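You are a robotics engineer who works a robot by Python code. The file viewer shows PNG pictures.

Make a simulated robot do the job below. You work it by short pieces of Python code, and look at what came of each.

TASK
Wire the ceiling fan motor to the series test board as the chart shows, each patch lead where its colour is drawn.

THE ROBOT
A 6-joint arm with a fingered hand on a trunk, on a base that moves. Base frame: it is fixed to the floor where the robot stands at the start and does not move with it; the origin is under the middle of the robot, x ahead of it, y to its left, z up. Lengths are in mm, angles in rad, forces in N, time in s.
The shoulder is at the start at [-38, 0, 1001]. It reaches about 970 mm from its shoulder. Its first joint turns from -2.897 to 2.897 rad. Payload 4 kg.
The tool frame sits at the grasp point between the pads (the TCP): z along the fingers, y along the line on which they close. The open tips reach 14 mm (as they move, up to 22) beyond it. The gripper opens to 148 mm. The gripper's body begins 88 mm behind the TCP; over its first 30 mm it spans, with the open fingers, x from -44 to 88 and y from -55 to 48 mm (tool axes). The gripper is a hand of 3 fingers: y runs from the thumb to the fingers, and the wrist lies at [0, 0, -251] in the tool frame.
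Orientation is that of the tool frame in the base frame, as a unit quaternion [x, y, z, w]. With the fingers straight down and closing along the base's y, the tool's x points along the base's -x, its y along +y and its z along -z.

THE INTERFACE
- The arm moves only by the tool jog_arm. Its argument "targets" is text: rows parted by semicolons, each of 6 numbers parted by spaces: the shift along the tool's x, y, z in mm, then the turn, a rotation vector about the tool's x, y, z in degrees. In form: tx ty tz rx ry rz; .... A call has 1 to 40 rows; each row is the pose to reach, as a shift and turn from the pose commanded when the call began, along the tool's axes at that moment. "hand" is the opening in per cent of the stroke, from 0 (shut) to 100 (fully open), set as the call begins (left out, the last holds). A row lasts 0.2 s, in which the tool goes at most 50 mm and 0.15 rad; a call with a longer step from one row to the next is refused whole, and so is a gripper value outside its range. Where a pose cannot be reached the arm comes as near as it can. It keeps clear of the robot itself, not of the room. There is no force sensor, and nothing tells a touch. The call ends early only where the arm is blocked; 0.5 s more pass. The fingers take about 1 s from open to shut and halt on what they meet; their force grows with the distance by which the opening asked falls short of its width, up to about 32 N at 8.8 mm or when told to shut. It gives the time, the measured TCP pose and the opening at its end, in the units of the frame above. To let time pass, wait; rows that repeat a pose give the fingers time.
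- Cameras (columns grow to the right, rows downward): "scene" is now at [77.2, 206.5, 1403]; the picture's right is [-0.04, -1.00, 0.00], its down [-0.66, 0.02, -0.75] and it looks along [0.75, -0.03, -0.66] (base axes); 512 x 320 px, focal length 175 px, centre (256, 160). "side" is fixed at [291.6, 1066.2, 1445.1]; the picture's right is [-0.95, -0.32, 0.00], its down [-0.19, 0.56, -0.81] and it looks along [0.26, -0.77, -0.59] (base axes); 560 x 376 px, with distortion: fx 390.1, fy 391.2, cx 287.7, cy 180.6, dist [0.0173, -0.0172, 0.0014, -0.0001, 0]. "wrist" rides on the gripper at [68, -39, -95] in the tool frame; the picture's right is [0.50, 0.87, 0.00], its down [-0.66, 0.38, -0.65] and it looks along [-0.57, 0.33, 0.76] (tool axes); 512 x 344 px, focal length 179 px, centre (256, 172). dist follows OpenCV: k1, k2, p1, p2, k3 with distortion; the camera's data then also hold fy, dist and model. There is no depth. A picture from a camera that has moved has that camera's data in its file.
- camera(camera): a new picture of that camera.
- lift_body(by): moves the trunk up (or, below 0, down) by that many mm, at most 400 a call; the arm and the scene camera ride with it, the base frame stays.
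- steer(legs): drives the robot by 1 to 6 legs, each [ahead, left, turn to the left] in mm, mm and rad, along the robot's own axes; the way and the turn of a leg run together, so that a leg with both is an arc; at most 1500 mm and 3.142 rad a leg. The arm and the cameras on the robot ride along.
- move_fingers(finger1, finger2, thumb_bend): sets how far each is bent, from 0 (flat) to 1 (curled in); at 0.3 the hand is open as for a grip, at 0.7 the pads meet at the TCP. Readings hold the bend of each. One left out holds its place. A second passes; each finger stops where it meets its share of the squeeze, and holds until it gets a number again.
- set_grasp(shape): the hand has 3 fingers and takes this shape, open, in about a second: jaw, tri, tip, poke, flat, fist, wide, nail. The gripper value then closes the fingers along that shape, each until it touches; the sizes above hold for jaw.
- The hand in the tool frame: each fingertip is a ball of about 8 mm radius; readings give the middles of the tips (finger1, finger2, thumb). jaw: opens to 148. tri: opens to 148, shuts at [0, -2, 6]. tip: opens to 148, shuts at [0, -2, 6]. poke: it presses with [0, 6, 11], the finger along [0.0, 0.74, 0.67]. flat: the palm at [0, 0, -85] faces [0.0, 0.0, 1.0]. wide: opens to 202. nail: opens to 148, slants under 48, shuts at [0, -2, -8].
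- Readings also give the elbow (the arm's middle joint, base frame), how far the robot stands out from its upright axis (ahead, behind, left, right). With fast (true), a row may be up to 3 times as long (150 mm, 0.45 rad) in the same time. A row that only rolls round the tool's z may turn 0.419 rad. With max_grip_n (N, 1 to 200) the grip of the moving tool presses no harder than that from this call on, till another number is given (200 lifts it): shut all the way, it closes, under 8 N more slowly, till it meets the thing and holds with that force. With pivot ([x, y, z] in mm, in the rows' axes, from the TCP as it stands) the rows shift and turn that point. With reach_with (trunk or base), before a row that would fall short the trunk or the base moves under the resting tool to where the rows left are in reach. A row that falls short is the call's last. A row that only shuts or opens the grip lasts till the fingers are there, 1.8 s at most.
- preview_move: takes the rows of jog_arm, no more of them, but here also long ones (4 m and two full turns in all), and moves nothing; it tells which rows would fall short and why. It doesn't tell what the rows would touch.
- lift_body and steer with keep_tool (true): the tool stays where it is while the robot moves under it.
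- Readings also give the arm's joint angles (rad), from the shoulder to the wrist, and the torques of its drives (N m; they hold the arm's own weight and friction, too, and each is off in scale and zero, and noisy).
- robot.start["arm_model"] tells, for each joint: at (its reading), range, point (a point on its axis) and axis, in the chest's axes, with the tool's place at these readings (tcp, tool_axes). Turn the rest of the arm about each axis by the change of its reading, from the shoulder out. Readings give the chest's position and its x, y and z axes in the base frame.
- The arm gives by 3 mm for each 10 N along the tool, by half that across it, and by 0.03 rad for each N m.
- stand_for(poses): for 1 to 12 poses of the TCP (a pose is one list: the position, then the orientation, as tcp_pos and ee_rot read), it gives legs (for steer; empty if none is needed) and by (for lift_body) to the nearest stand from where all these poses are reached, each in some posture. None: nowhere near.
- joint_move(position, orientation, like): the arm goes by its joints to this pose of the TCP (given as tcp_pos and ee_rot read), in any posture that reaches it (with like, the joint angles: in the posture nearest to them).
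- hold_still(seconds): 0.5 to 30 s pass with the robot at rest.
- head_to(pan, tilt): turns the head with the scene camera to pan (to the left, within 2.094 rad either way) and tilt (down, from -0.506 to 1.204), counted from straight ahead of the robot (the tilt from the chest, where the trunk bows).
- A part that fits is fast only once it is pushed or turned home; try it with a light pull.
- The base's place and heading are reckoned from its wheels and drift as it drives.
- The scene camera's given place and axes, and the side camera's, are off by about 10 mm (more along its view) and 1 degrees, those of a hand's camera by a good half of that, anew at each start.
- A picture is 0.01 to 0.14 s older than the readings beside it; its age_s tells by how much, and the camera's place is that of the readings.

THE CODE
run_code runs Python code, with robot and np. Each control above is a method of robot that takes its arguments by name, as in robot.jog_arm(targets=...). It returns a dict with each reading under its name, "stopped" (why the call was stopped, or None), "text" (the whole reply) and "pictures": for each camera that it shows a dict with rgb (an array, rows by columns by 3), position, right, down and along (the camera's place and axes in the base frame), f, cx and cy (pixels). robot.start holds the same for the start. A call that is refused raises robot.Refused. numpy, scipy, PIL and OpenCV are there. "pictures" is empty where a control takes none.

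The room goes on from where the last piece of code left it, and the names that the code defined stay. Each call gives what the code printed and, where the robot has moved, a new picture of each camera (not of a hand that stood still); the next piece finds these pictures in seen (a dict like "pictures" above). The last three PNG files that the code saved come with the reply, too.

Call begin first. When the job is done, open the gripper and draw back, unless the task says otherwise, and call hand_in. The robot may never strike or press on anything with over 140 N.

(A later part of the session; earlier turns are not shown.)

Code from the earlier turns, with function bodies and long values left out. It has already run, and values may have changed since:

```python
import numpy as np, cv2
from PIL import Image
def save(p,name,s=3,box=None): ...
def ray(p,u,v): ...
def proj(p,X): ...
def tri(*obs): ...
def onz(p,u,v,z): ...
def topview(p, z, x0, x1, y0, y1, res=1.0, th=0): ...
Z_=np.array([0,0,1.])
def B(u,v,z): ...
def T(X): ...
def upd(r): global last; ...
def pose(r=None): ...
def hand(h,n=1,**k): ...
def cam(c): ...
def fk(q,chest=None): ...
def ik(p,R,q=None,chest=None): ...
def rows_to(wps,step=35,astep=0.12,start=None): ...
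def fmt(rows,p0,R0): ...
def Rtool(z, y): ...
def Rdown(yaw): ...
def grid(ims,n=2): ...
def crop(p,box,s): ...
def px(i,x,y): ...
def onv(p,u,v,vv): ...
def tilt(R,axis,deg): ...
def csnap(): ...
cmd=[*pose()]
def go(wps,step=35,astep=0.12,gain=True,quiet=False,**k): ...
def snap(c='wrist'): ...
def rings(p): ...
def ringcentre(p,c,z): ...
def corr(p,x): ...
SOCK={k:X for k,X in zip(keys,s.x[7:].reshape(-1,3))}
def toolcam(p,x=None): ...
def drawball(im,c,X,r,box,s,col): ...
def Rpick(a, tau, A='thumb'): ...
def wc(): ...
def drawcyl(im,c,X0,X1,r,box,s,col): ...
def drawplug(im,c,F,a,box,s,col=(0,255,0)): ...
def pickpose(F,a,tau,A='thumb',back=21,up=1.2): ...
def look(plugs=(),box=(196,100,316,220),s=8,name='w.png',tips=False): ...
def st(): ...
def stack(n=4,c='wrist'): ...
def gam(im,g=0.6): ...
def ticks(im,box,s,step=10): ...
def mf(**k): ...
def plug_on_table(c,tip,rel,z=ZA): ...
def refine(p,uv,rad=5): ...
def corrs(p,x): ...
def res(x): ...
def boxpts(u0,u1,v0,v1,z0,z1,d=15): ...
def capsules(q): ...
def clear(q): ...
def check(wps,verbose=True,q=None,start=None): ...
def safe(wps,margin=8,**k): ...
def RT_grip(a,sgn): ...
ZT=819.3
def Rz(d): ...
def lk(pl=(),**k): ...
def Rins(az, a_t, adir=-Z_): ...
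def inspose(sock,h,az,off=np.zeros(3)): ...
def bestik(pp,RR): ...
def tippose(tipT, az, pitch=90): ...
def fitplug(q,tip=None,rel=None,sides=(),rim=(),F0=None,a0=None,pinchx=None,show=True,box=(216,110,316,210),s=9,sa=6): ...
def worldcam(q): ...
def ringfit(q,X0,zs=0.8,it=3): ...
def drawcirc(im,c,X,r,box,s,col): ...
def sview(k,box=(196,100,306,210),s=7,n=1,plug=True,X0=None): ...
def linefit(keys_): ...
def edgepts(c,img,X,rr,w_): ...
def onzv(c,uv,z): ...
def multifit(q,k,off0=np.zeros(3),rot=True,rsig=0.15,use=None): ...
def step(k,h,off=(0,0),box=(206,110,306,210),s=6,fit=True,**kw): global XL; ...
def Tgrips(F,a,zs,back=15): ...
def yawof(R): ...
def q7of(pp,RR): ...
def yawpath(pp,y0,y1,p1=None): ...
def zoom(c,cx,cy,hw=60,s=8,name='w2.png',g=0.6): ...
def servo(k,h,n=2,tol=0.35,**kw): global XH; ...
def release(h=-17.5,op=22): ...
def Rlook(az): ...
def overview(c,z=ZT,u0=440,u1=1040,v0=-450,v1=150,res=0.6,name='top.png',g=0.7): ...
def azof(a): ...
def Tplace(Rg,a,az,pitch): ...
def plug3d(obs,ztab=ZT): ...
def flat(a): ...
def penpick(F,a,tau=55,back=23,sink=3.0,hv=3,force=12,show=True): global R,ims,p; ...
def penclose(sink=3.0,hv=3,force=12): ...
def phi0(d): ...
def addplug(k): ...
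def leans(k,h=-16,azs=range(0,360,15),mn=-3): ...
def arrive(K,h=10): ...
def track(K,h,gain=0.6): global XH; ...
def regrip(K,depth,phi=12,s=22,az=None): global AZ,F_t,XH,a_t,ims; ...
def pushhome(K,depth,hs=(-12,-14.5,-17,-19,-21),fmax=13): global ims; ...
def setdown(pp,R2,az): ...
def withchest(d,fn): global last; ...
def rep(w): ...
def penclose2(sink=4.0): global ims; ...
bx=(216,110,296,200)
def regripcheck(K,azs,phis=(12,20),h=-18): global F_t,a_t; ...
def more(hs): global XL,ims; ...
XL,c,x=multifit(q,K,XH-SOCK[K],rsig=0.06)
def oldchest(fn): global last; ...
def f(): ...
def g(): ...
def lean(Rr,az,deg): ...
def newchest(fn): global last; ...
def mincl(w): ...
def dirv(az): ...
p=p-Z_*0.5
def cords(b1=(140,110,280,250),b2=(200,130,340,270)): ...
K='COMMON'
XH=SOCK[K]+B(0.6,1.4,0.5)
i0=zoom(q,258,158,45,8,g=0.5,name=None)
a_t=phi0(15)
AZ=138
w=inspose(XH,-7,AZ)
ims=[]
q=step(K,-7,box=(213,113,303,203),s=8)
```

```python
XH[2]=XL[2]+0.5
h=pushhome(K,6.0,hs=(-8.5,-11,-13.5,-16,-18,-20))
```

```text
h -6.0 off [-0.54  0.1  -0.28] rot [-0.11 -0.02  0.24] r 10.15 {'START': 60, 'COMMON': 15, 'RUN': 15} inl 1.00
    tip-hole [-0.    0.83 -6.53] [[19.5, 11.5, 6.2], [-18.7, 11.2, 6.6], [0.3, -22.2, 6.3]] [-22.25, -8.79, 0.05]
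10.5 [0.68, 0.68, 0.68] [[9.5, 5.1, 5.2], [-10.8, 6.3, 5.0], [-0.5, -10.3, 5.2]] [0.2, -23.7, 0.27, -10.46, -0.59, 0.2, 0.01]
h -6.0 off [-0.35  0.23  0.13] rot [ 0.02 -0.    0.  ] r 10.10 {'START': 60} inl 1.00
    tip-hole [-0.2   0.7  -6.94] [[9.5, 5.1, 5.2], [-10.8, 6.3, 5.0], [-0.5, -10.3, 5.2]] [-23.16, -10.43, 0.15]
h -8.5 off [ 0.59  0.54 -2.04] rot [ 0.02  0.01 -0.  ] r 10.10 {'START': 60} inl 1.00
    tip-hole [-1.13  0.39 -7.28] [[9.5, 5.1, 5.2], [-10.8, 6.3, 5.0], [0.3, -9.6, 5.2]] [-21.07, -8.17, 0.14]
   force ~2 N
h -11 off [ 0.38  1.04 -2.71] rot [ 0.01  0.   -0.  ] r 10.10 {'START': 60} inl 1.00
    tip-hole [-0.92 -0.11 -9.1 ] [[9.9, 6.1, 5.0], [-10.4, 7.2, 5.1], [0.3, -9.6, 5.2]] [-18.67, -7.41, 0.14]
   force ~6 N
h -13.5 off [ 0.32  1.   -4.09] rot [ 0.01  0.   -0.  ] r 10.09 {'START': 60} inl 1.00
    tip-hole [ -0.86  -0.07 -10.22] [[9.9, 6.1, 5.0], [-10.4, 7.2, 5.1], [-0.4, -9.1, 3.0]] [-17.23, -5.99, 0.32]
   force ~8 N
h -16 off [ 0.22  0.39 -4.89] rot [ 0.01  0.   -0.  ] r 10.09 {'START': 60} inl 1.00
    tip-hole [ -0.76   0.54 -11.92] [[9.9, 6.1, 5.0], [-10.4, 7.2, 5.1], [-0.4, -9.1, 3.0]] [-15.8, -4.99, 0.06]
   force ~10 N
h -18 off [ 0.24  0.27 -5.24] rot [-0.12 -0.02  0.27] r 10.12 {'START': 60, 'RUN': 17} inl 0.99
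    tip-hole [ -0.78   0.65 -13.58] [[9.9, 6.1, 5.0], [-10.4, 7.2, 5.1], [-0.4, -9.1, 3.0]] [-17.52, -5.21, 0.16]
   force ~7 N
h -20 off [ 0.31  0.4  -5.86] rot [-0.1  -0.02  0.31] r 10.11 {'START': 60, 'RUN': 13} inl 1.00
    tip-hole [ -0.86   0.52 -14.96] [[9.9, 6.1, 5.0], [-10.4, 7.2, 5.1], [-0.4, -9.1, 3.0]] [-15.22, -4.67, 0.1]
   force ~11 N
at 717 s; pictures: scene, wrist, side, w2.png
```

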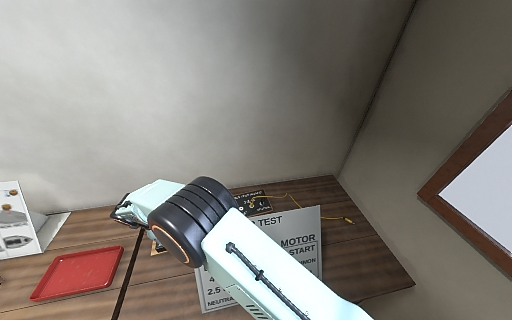

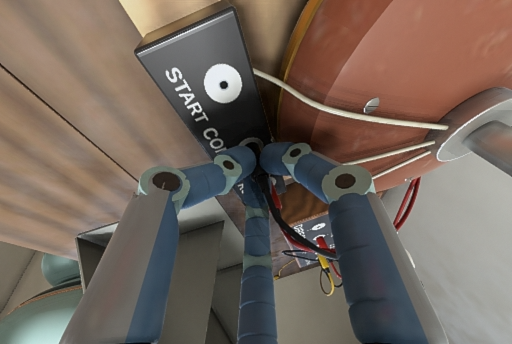

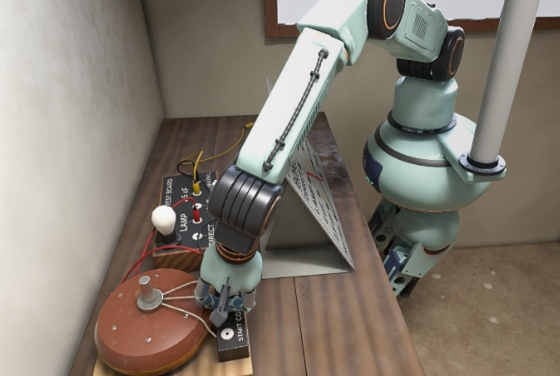

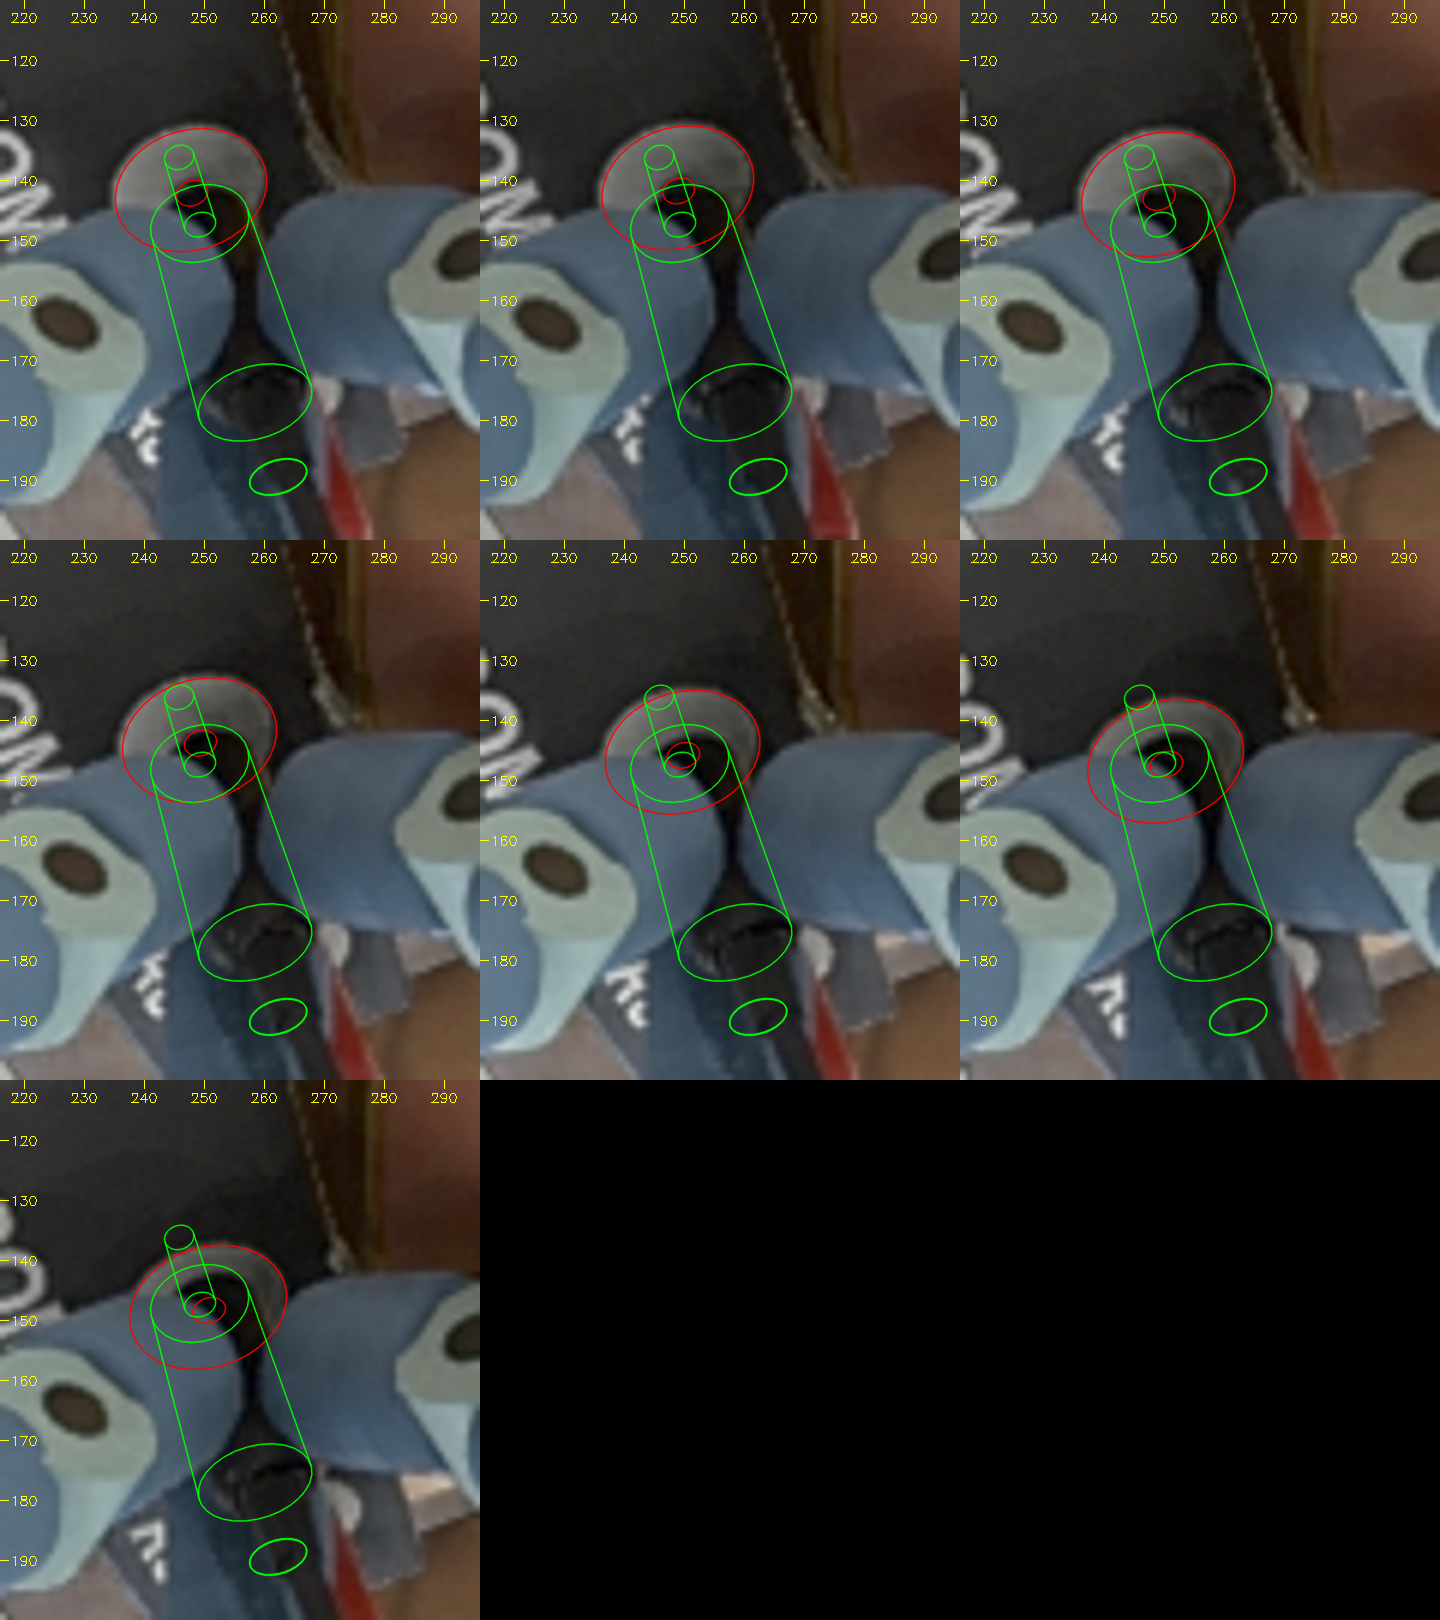

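```python
more((-22,-24))
```

```text
h -22 [[9.9, 6.1, 5.0], [-10.4, 7.2, 5.1], [-0.4, -9.1, 3.0]] [-14.12, -4.16, 0.07]
off [ 0.32  0.33 -7.73] rot [-0.11 -0.02  0.31] r 10.12 {'START': 60, 'RUN': 14} inl 1.00
    tip-hole [ -0.87   0.59 -15.08]
h -24 [[9.9, 6.1, 5.0], [-10.4, 7.2, 5.1], [-0.4, -9.1, 3.0]] [-12.19, -2.66, 0.08]
off [ 0.42  0.14 -9.41] rot [-0.08 -0.02  0.33] r 10.11 {'START': 60, 'RUN': 13} inl 1.00
    tip-hole [ -0.96   0.79 -15.41]
at 718 s; pictures: scene, wrist, side, w2.png
```

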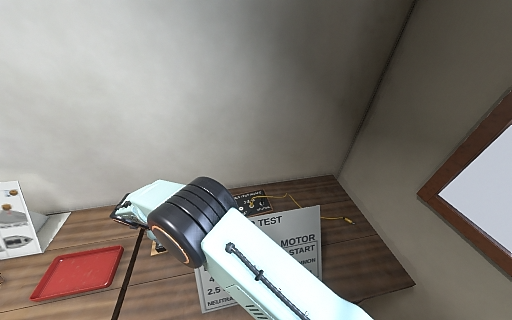

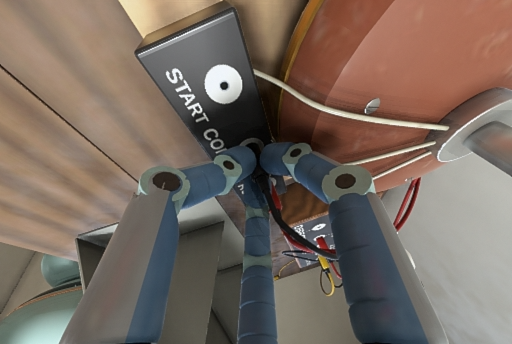

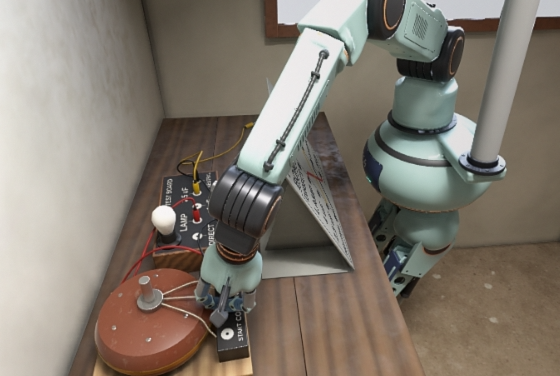

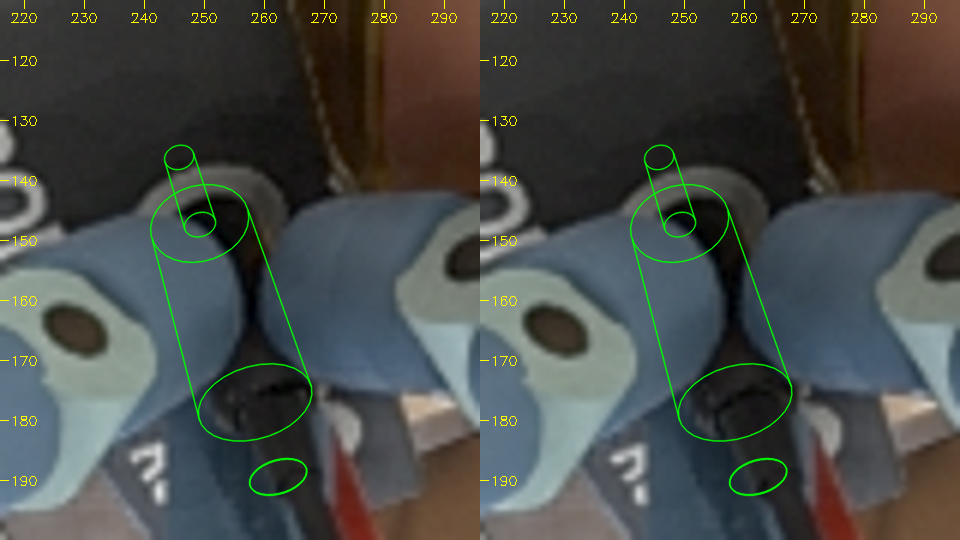

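```python
def seatlook(hun=-14.5):
    global XL
    go(inspose(XH,hun,AZ),step=3,gain=False,quiet=True);hand(16,4)
    go(inspose(XH,-5,AZ),step=3,gain=False,quiet=True)
    q=stack(4);XL,c,x=multifit(q,K,XH-SOCK[K],rsig=0.06)
    box=(220,105,295,205);s=10;im=ticks(gam(crop(q,box,s),0.45),box,s);im2=im.copy()
    drawcirc(im2,worldcam(q),XL,10.05,box,s,(255,0,0));drawplug(im2,worldcam(q),XL,-Z_,box,s)
    Image.fromarray(np.hstack([im,im2])).save('w2.png')
seatlook()
```

```text
off [ 0.09  1.45 -0.02] rot [-0.11 -0.    0.23] r 10.13 {'START': 60, 'RUN': 15} inl 0.99
at 723 s; pictures: scene, wrist, side, w2.png
```

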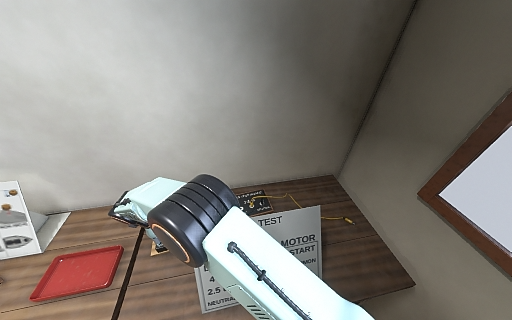

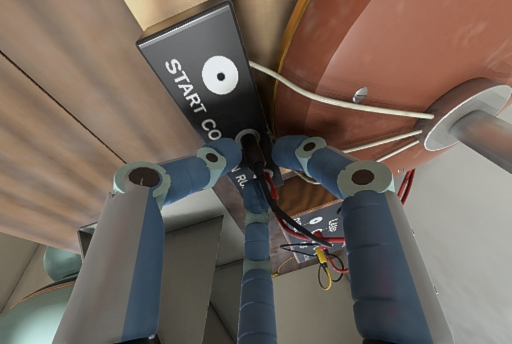

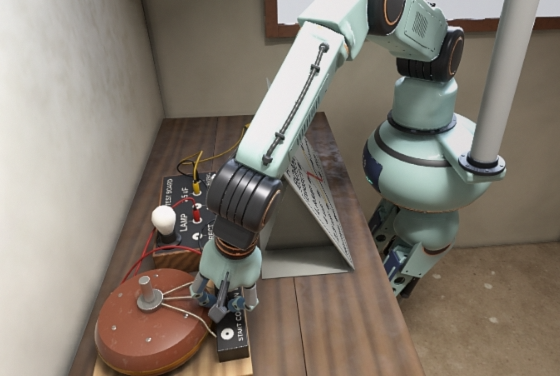

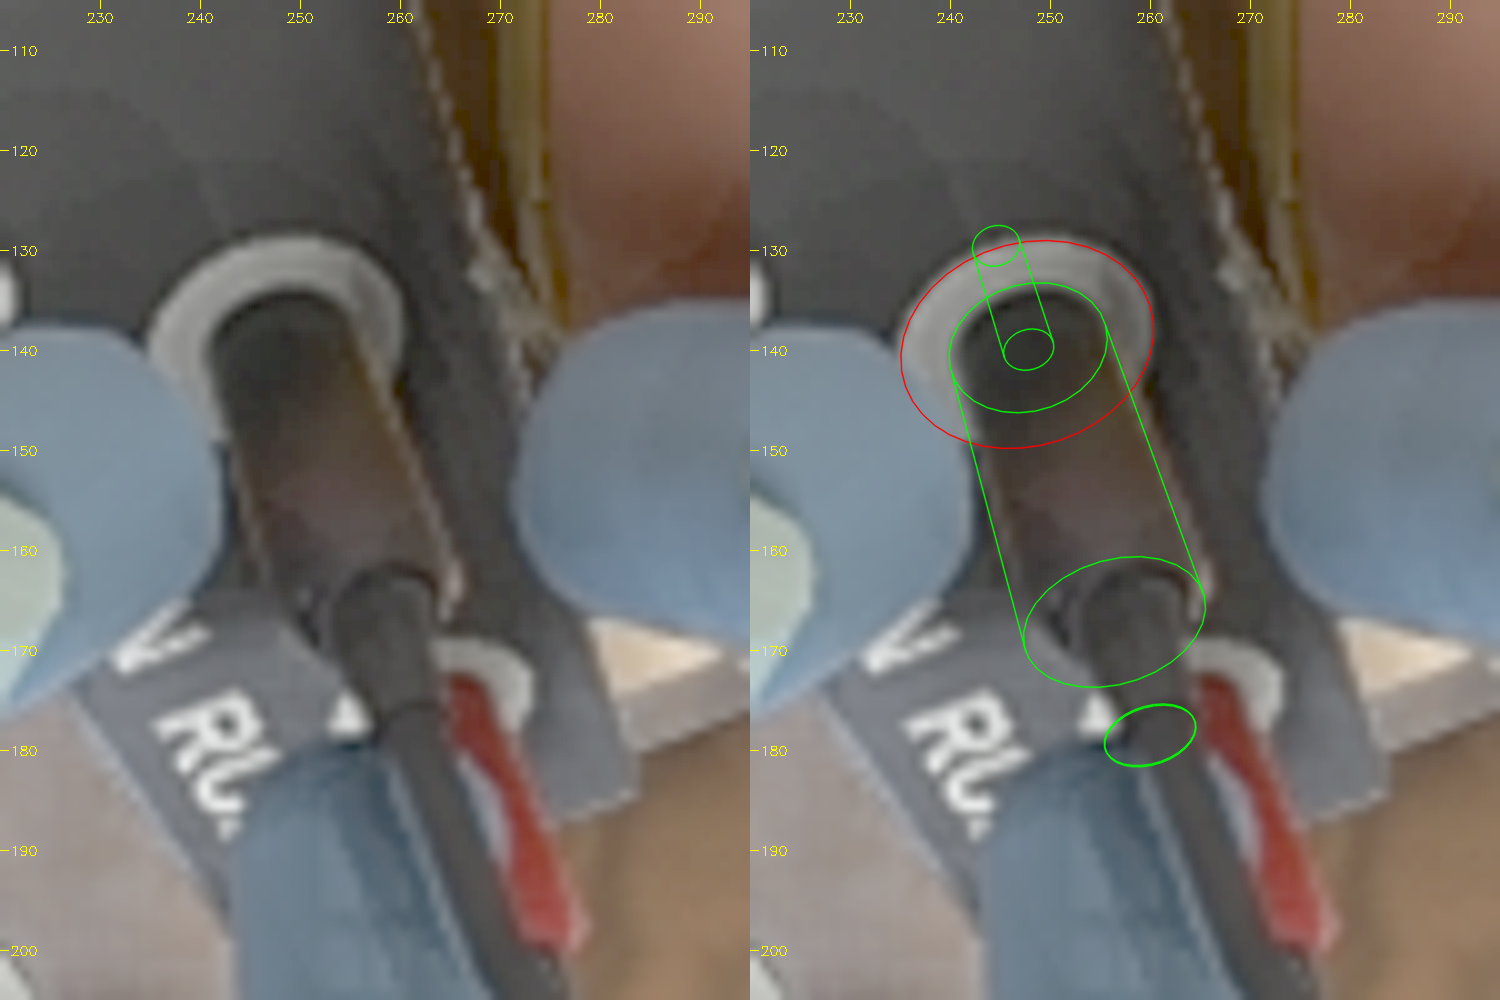

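```python
p0,R0=cmd[0].copy(),cmd[1].copy();d=dirv(AZ)
safe([(p0+Z_*10+d*2,R0),(p0+Z_*35+d*12,R0),(p0+Z_*75+d*22,R0),(p0+Z_*130+d*22,R0)],step=8,margin=0,hand=22)
addplug('COMMON')
c1=stack(2);Image.fromarray(gam(crop(c1,(130,0,430,250),4),0.6)).save('w.png')
W=[(B(820,360,1110),Rdown(-120)),(B(830,0,1120),Rdown(-85)),(B(800,-230,1040),Rdown(-70))]
check(W);safe(W)
c=wc();overview(c,u0=600,u1=1040,v0=-450,v1=150,res=0.6)
```

```text
cmd [ 766.25  435.28 1035.66] read-cmd [-0.14 -0.85  0.24] [-0.03 -0.22  0.26] q [-0.88, 0.78, 0.0, 1.16, -0.36, 1.18, 1.75] w 33.1
ik err 0.0 lim 0.68 [0.43, 0.51, 0.0, 1.59, 0.04, 0.97, -0.81] {}
cmd [ 800. -230. 1040.] read-cmd [-2.18  0.71  0.7 ] [-0.09 -0.24 -0.1 ] q [0.43, 0.51, 0.0, 1.6, 0.04, 0.96, -0.8] w 33.1
at 732 s; pictures: scene, wrist, side, w.png, top.png
```

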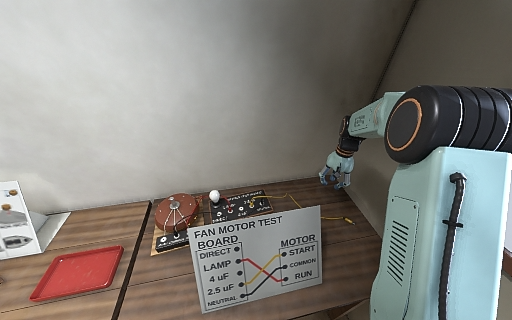

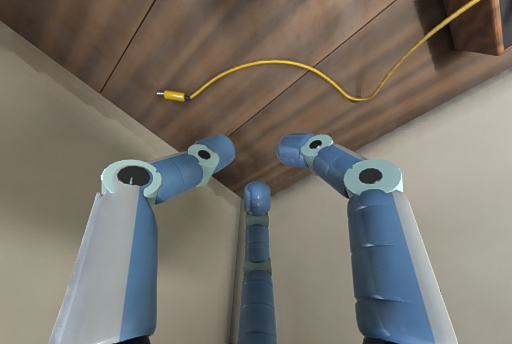

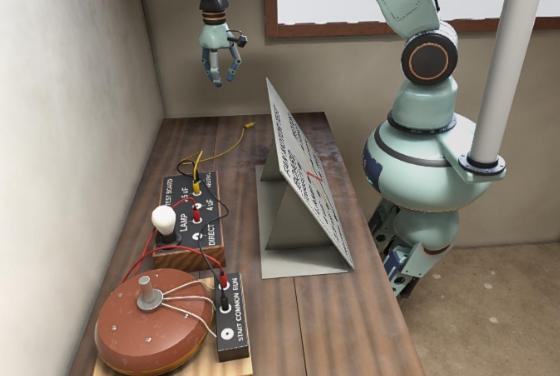

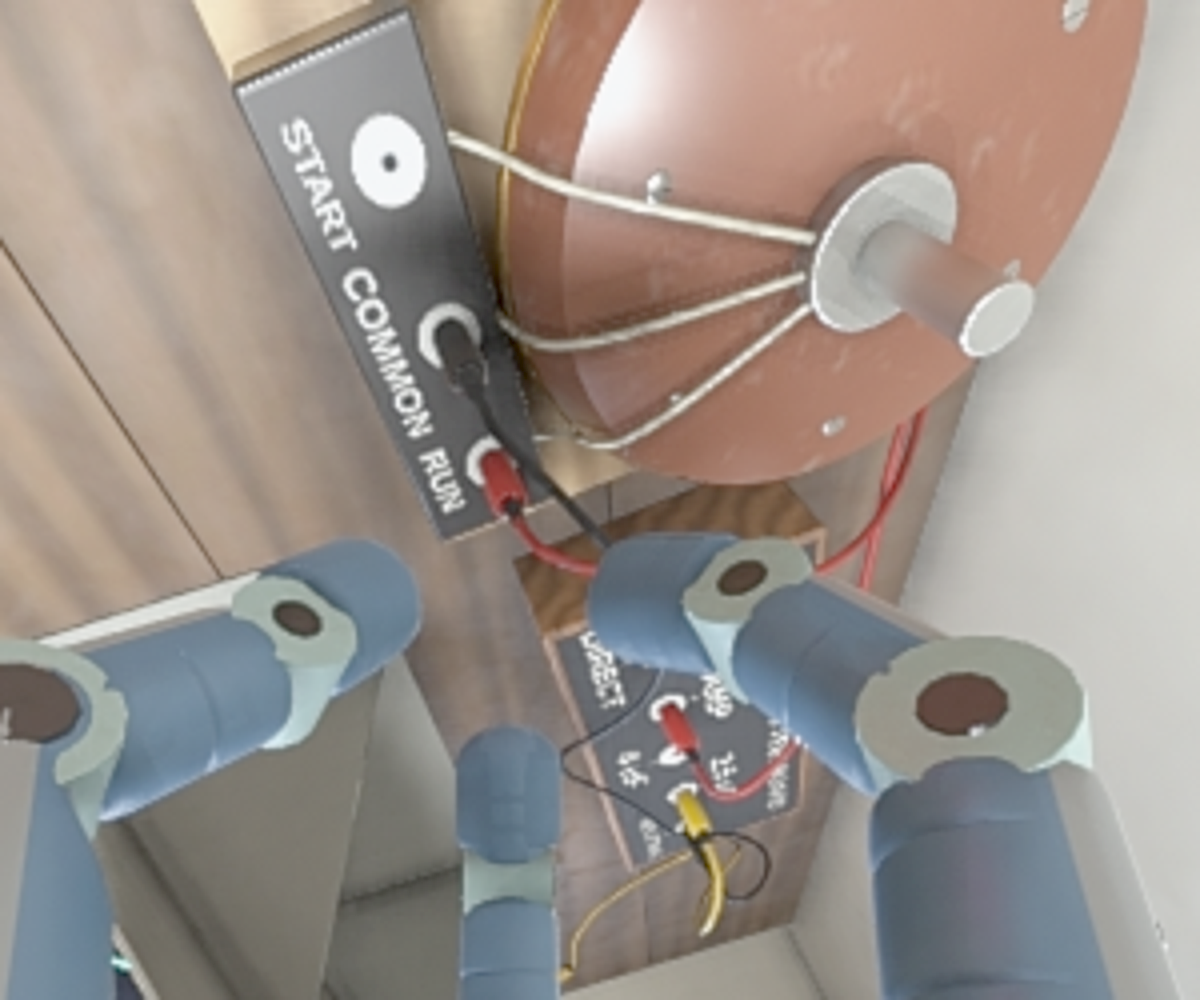

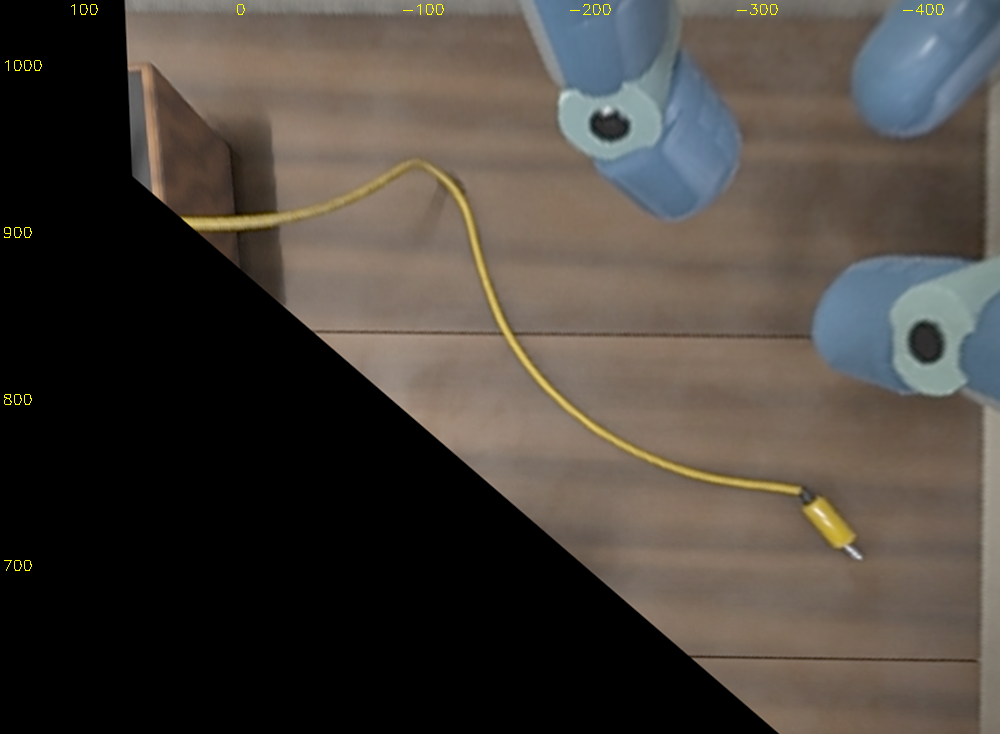

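```python
FA,a_=plug_on_table(c,(156,93.3),(191.5,97.2),z=825.5);print(azof(a_))
for dz in (0,-4): rep(pickpose(FA,Rz(dz)@a_,57,back=23,up=-1))
d=T(a_)[:2];pp=FA-a_*15;pp[2]=ZT
w=[(pp+Z_*150+B(10,20,0),Rpick(d,20)),(pp+Z_*62,Rpick(d,20))];check(w);safe(w,step=22)
hand(45,3);cb=wc();hand(16,3);zoom(cb,*proj(cb,pp+Z_*6),hw=55)
print(proj(cb,FA+a_*14),proj(cb,FA-a_*40))
```

```text
len 56.5 F [ 716.9  -352.56  825.5 ] a [-0.73 -0.68  0.  ]
223.02244438311118
    [0.3, 1.24, 0.0, 1.17, -0.82, 1.38, -0.58] {'chart': (23, 'fore')}
    [0.31, 1.27, 0.0, 1.09, -0.77, 1.44, -0.6] {'chart': (22, 'fore'), 'backwall': (54, 'wrist')}
ik err 0.0 lim 0.98 [0.51, 0.83, 0.0, 1.57, -0.41, 0.81, -0.97] {'rightwall': (48, 'f270')}
cmd [ 727.86 -342.32  881.3 ] read-cmd [-2.01 -0.99  1.9 ] [-0.03 -0.08 -0.28] q [0.52, 0.83, 0.0, 1.57, -0.4, 0.82, -0.97] w 33.1
[249.12 123.16] [297.44 157.37]
at 738 s; pictures: scene, wrist, side, w2.png
```

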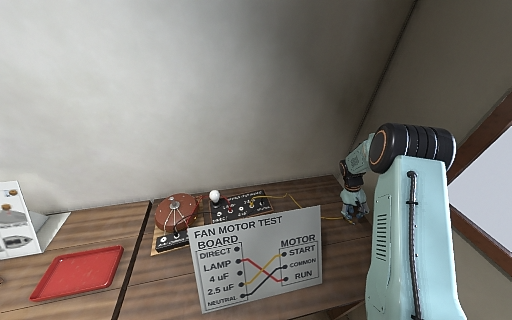

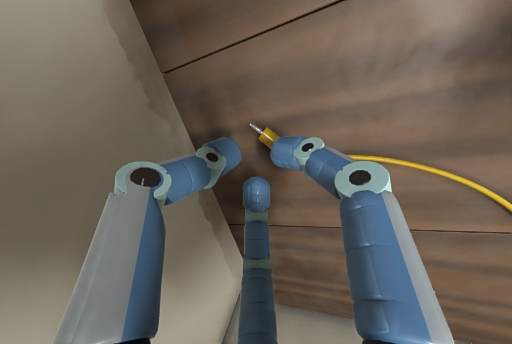

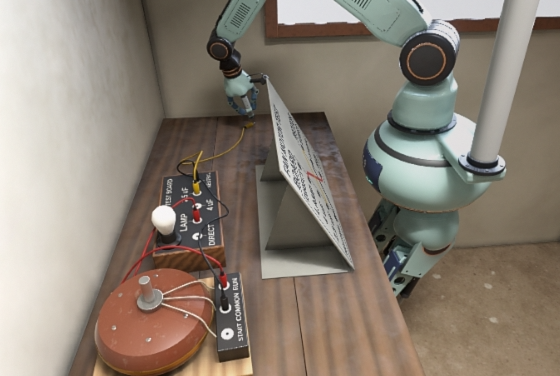

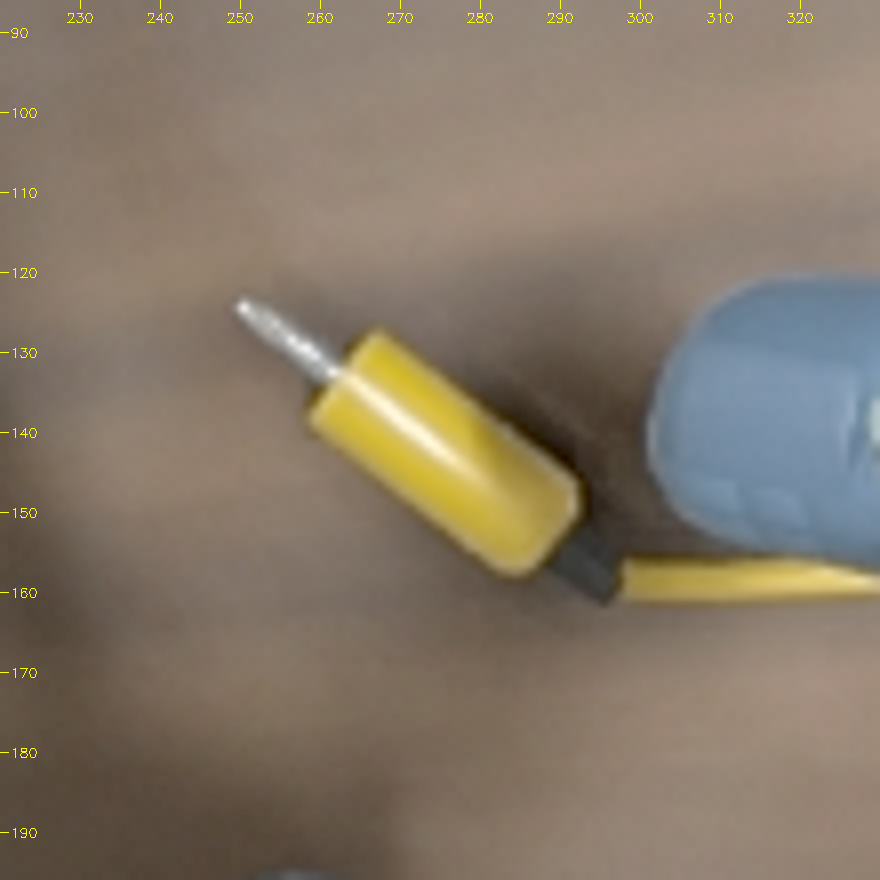

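```python
FA,a_=plug_on_table(cb,(249.3,123.3),(297.2,158.8),z=825.5);print(azof(a_))
for dz,tau in ((55,38),(40,57)):
    pw,Rw=pickpose(FA,a_,tau,back=23,up=-1);check((pw+Z_*dz,Rw));safe((pw+Z_*dz,Rw),step=15,astep=0.06)
penpick(FA,a_,57,back=22.5)
c,_=look([(FA,a_)],box=(206,100,316,210),s=8,name=None)
Image.fromarray(gam(_,0.6)).save('w.png')
print(T(pose()[0]-cmd[0]))
```

```text
len 54.5 F [ 717.47 -352.5   825.5 ] a [-0.75 -0.66  0.  ]
221.6713515966008
ik err 0.0 lim 0.90 [0.39, 0.95, 0.0, 1.42, -0.64, 1.11, -0.72] {'rightwall': (53, 'f270')}
cmd [ 732.29 -339.31  889.58] read-cmd [ 0.13 -0.38  1.52] [-0.24 -0.17 -0.08] q [0.39, 0.94, 0.0, 1.42, -0.64, 1.11, -0.72] w 22.4
ik err 0.0 lim 0.59 [0.3, 1.16, 0.0, 1.21, -0.8, 1.41, -0.61] {'chart': (45, 'fore')}
cmd [ 734.87 -337.01  875.06] read-cmd [ 0.09 -1.18  1.94] [ 0.06  0.28 -0.33] q [0.3, 1.16, 0.0, 1.2, -0.8, 1.42, -0.62] w 22.4
22.5 [0.64, 0.64, 0.64] [[16.9, 8.8, 6.1], [-17.3, 8.9, 6.2], [0.7, -20.0, 5.5]] [1.4, -22.05, 0.13, -6.64, -0.5, 0.56, 0.05]
[-2.38  0.64  2.24]
at 743 s; pictures: scene, wrist, side, w.png
```

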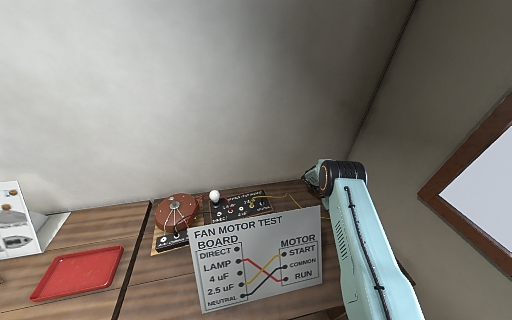

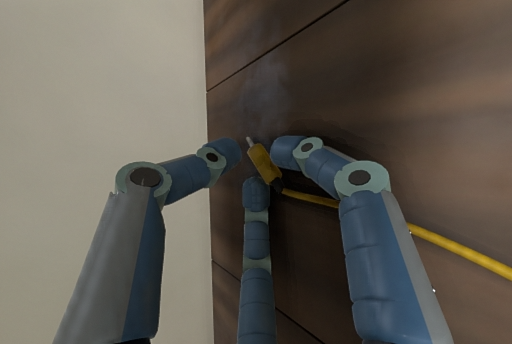

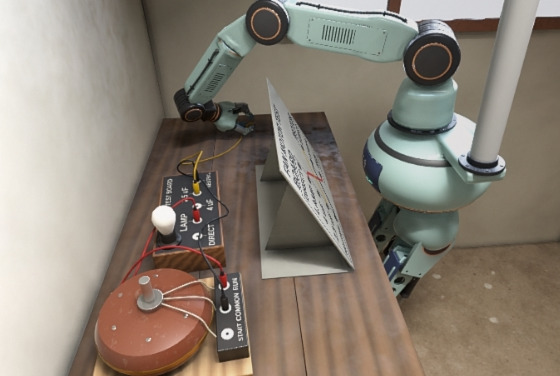

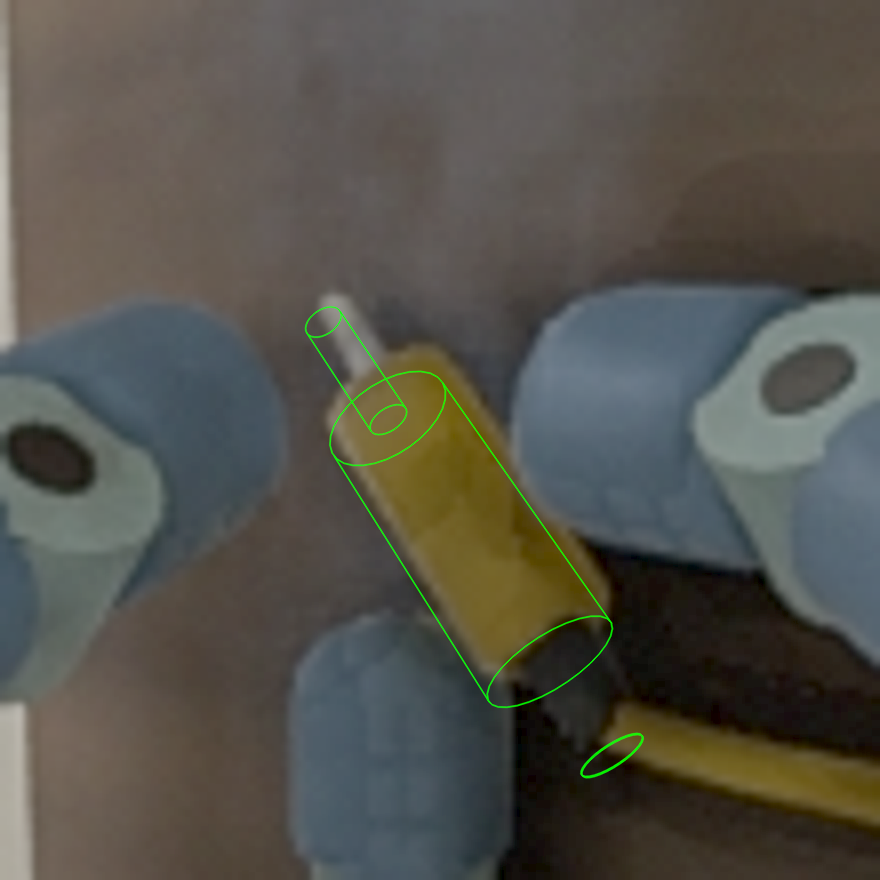

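```python
p=p-Z_*1.2
q=penclose2()
```

```text
19.3 [0.7, 0.69, 0.66] [[11.3, 2.9, 2.6], [-11.4, 3.8, 2.7], [-0.1, -8.9, 1.7]] [1.43, -22.14, 0.02, -7.29, -0.71, 0.75, 0.0]
18.4 [0.65, 0.65, 0.65] [[14.8, 8.1, 5.6], [-14.9, 8.0, 5.6], [0.0, -18.3, 6.4]] [1.52, -19.53, 0.16, -6.56, 0.15, -0.08, 0.01]
15.6 [0.69, 0.69, 0.67] [[12.3, 2.9, 3.4], [-10.7, 2.0, 4.4], [0.2, -7.2, 1.5]] [1.61, -22.7, 0.08, -6.78, -0.7, 0.73, 0.03]
15.5 [0.69, 0.69, 0.67] [[12.3, 2.9, 3.4], [-10.7, 2.0, 4.4], [0.2, -7.2, 1.5]] [1.54, -22.07, 0.17, -7.02, -0.74, 0.78, 0.02]
15.5 [0.69, 0.69, 0.67] [[12.3, 2.9, 3.4], [-10.7, 2.0, 4.4], [0.2, -7.2, 1.5]] [1.74, -21.77, 0.06, -7.63, -0.71, 0.84, 0.03]
15.7 [0.69, 0.69, 0.67] [[11.4, 3.2, 4.4], [-10.6, 2.4, 3.9], [0.2, -7.2, 1.5]] [1.48, -21.42, 0.25, -7.36, -0.62, 0.83, 0.01]
at 749 s; pictures: scene, wrist, side, w.png, w2.png
```

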